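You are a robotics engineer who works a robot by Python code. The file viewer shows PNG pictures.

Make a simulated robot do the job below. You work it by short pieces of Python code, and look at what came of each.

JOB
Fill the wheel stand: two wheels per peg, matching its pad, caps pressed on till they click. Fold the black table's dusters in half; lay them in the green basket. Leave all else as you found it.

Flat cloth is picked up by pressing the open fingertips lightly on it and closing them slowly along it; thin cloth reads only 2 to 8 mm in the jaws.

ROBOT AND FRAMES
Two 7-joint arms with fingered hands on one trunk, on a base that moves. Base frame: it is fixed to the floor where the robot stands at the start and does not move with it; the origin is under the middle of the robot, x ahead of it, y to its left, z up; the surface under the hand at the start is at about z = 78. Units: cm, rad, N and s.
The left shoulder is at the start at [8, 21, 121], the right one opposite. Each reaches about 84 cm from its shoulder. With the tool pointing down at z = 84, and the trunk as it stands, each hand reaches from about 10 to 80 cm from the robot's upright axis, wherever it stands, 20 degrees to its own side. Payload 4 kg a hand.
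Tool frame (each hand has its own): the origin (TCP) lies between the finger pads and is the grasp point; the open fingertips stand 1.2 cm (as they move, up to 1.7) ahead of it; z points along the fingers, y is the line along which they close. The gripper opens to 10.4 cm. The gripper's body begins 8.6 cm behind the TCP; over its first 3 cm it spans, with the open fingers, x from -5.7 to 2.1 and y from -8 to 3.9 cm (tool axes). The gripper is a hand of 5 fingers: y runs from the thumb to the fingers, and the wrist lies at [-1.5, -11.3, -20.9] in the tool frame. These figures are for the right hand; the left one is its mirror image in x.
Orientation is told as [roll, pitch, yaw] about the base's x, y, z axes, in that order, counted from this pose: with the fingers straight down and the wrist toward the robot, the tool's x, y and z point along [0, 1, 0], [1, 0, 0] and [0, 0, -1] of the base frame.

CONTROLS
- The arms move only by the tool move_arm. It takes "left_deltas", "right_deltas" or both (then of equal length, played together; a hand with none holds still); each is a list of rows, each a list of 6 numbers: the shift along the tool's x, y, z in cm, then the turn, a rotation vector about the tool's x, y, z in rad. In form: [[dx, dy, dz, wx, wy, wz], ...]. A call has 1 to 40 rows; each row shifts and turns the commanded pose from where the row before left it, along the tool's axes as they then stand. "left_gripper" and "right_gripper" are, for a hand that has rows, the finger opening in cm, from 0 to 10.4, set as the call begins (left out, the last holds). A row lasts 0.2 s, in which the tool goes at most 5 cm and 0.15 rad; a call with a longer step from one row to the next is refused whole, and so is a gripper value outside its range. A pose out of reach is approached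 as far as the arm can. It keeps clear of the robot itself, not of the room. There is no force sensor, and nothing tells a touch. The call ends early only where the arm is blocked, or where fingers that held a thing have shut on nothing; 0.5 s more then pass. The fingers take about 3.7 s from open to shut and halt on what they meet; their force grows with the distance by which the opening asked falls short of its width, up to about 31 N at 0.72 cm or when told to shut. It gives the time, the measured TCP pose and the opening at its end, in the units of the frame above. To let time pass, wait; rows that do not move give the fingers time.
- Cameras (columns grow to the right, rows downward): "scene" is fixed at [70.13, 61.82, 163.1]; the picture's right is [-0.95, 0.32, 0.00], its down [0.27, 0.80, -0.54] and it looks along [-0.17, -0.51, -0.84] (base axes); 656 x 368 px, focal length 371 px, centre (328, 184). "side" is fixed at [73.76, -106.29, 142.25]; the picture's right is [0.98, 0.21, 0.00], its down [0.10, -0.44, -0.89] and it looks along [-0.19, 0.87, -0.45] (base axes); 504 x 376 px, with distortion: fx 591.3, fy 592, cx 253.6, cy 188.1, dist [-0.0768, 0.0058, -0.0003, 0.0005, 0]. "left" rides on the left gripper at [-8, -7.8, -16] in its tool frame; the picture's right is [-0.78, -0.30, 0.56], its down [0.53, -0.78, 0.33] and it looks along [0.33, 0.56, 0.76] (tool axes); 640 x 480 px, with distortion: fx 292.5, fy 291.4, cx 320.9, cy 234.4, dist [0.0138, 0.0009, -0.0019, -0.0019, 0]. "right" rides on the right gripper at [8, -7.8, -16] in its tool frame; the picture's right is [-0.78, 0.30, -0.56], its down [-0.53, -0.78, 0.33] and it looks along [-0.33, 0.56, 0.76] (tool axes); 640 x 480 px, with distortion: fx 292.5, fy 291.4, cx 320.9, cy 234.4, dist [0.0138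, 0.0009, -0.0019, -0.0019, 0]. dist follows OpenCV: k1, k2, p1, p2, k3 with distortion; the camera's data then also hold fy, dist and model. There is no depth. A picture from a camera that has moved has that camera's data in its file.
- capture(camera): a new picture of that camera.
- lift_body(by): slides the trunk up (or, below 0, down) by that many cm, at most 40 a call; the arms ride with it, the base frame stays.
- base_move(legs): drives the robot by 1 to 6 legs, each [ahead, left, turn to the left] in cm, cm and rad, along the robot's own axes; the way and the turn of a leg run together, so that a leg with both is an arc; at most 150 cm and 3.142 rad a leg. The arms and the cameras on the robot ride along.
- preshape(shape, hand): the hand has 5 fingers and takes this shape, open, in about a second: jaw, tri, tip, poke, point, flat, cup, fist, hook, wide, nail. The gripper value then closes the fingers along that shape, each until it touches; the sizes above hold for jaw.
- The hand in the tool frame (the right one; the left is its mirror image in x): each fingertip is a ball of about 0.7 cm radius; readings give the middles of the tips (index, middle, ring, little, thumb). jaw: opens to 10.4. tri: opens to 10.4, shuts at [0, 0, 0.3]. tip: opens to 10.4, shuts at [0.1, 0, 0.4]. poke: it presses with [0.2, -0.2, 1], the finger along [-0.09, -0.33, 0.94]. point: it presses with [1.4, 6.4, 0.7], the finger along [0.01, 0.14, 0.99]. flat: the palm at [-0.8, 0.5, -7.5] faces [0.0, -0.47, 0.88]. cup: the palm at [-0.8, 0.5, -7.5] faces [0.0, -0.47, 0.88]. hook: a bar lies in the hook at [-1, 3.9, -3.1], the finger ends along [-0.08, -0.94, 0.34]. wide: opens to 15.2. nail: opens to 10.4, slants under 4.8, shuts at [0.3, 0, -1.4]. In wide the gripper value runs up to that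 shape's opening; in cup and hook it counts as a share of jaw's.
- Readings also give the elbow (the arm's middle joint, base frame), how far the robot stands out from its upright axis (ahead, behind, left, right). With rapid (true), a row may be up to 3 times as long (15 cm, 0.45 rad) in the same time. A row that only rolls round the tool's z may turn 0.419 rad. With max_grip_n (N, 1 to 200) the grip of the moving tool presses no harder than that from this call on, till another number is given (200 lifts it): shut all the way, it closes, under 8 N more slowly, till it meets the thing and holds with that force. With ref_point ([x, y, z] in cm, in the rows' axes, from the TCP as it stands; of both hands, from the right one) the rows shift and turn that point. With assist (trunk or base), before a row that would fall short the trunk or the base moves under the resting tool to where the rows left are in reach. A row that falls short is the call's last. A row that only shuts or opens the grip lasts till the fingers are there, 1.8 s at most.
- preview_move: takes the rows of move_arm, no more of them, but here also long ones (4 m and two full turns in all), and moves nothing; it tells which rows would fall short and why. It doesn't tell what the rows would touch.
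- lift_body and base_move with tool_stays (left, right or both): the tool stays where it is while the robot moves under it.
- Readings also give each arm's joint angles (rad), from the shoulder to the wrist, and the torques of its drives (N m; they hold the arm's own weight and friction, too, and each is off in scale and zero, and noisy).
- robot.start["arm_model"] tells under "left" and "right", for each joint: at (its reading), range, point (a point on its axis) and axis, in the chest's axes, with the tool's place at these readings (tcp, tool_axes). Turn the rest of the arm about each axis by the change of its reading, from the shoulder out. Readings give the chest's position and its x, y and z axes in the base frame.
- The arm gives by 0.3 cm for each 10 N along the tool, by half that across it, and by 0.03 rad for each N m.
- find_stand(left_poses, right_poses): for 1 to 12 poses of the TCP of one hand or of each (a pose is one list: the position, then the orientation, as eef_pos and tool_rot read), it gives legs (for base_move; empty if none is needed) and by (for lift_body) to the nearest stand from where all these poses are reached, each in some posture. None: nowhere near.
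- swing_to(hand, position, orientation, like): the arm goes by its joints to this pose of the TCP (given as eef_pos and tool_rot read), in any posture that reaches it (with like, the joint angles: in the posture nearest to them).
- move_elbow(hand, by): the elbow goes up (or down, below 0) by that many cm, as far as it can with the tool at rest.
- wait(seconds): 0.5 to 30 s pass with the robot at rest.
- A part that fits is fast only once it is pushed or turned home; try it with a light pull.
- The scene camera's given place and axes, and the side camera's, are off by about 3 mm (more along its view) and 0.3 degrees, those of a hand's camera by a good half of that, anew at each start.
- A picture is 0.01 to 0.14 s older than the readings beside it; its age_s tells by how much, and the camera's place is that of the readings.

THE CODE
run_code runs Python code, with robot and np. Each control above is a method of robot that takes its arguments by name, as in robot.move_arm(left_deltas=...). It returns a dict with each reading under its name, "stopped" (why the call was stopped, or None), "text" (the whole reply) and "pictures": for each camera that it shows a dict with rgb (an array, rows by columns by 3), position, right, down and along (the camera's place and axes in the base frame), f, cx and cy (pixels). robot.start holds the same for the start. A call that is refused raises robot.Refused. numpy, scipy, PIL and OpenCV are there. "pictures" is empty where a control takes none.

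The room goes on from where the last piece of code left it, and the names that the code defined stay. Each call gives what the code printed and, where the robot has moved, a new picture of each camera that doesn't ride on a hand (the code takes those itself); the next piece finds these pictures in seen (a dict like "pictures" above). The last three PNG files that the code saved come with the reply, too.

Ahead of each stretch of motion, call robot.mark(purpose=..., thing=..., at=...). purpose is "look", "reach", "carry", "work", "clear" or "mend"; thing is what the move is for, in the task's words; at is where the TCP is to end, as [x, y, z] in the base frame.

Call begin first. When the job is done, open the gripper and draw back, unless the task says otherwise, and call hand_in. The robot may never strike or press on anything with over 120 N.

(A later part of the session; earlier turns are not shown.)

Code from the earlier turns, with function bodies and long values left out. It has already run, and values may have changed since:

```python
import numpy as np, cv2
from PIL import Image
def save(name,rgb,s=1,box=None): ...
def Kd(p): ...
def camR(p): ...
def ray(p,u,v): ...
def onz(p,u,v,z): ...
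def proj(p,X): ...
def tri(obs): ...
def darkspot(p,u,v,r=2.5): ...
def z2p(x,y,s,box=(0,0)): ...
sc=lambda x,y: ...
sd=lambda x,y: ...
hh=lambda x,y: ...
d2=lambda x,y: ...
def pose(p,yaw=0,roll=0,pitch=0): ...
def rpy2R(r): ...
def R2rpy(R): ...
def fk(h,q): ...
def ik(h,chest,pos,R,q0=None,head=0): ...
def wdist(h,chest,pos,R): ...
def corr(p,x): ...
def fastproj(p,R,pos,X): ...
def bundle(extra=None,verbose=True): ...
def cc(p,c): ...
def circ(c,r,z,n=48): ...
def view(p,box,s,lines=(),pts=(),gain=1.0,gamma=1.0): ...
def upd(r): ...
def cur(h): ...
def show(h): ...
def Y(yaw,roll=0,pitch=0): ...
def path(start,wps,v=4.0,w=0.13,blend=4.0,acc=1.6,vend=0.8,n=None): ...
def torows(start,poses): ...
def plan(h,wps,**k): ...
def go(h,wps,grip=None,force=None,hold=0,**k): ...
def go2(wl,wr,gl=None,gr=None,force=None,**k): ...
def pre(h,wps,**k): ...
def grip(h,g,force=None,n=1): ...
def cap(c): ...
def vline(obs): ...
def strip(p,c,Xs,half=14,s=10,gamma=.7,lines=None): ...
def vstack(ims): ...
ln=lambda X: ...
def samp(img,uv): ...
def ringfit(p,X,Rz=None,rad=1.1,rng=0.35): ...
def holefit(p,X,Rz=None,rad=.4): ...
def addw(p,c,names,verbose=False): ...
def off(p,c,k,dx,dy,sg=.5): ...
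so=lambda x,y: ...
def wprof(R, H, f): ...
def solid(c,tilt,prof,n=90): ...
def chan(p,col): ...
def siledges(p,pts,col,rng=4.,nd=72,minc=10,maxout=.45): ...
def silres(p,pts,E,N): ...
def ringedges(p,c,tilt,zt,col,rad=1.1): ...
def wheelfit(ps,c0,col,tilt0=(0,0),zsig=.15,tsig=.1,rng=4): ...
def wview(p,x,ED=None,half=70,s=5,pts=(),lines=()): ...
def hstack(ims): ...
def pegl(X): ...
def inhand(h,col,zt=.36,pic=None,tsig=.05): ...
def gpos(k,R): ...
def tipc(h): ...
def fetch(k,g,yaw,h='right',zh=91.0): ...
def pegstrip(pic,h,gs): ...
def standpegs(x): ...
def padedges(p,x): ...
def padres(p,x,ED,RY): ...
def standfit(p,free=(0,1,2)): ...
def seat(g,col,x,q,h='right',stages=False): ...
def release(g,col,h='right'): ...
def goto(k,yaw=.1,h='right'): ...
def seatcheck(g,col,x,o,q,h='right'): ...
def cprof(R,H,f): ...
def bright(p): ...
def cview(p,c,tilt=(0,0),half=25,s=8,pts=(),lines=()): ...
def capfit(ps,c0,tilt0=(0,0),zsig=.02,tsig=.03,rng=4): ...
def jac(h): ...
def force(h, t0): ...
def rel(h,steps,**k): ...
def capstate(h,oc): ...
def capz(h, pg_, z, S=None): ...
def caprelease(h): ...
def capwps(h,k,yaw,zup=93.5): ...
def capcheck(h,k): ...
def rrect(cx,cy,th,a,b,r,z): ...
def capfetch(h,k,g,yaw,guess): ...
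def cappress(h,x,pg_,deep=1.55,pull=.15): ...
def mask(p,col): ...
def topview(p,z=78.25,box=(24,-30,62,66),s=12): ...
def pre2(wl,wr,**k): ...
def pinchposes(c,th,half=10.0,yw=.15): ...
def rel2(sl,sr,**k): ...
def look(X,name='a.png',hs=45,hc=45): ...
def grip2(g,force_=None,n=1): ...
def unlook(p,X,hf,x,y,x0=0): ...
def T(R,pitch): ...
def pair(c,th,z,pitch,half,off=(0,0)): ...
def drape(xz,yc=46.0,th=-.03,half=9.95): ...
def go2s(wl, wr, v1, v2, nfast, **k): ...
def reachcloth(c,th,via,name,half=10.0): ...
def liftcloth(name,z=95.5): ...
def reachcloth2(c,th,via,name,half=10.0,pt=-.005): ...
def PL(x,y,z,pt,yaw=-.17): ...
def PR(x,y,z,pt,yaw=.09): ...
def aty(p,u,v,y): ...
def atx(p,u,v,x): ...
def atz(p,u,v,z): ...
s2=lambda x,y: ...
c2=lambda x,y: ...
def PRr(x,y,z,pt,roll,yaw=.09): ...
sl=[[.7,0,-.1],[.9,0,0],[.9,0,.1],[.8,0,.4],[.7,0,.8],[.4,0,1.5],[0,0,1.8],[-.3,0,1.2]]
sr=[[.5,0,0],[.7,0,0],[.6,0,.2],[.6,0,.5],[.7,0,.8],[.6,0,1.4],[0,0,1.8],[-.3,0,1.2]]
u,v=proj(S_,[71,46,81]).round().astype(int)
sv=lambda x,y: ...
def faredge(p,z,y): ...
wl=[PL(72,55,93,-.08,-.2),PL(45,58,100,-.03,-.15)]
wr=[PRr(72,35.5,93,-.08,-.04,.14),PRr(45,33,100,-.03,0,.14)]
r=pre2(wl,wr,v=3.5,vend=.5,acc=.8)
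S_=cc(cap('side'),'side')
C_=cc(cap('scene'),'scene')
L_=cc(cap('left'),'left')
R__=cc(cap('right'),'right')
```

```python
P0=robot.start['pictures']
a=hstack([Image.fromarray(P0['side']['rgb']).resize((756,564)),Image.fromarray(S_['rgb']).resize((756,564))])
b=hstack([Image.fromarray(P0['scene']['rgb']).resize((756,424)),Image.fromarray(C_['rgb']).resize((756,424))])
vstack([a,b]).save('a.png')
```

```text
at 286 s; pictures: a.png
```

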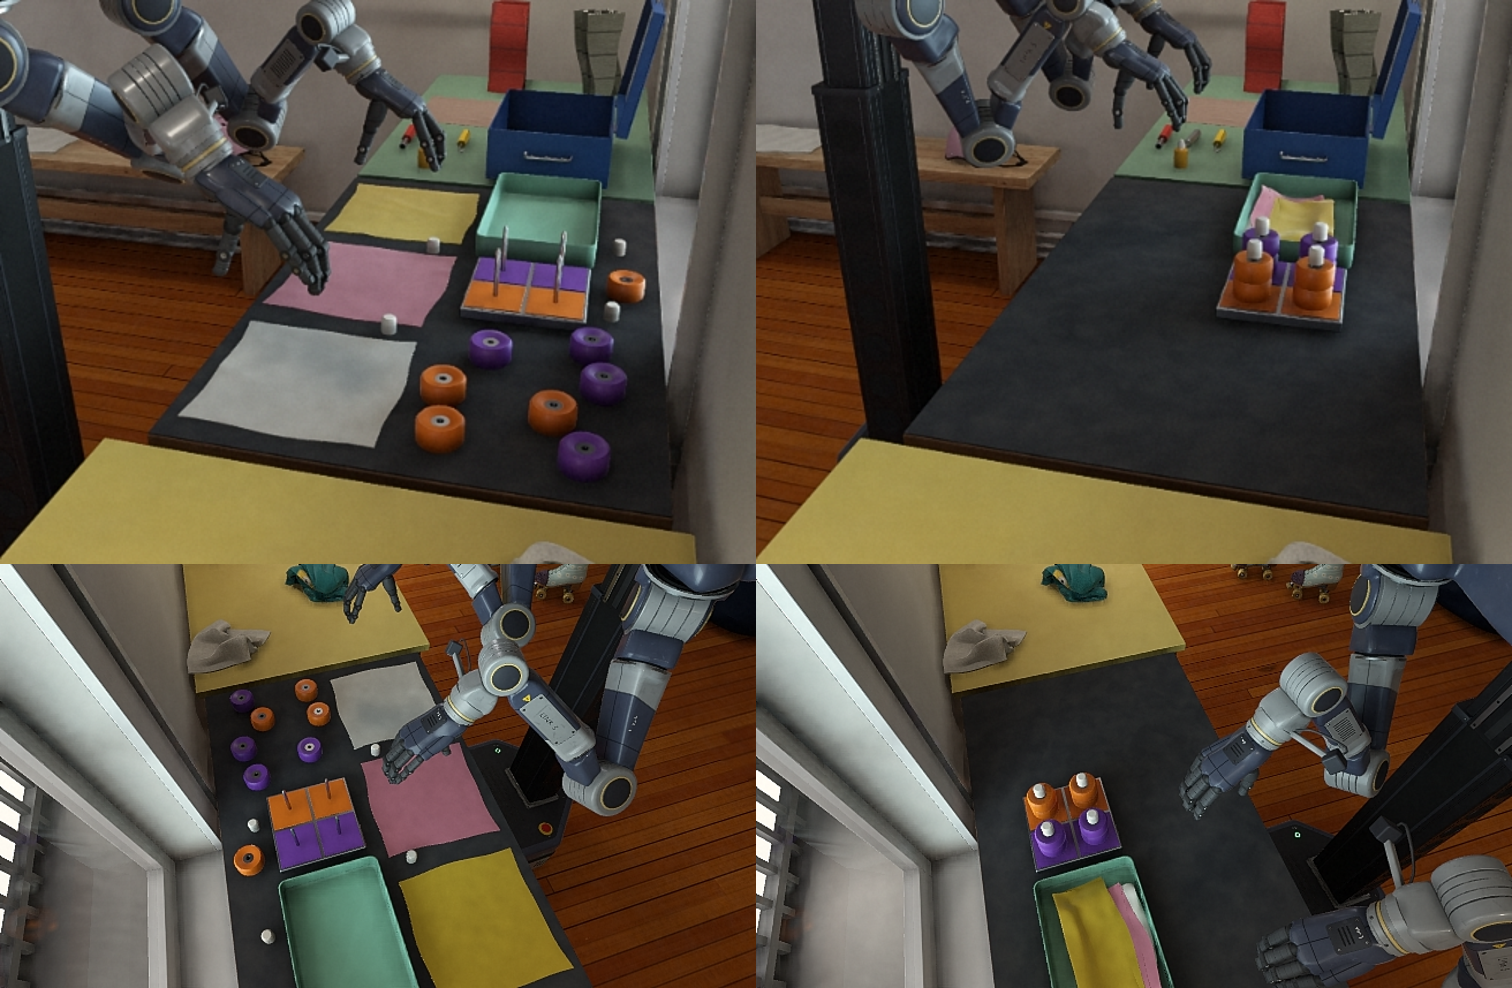

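Request:
hand_in()

```text
Handed in.
```

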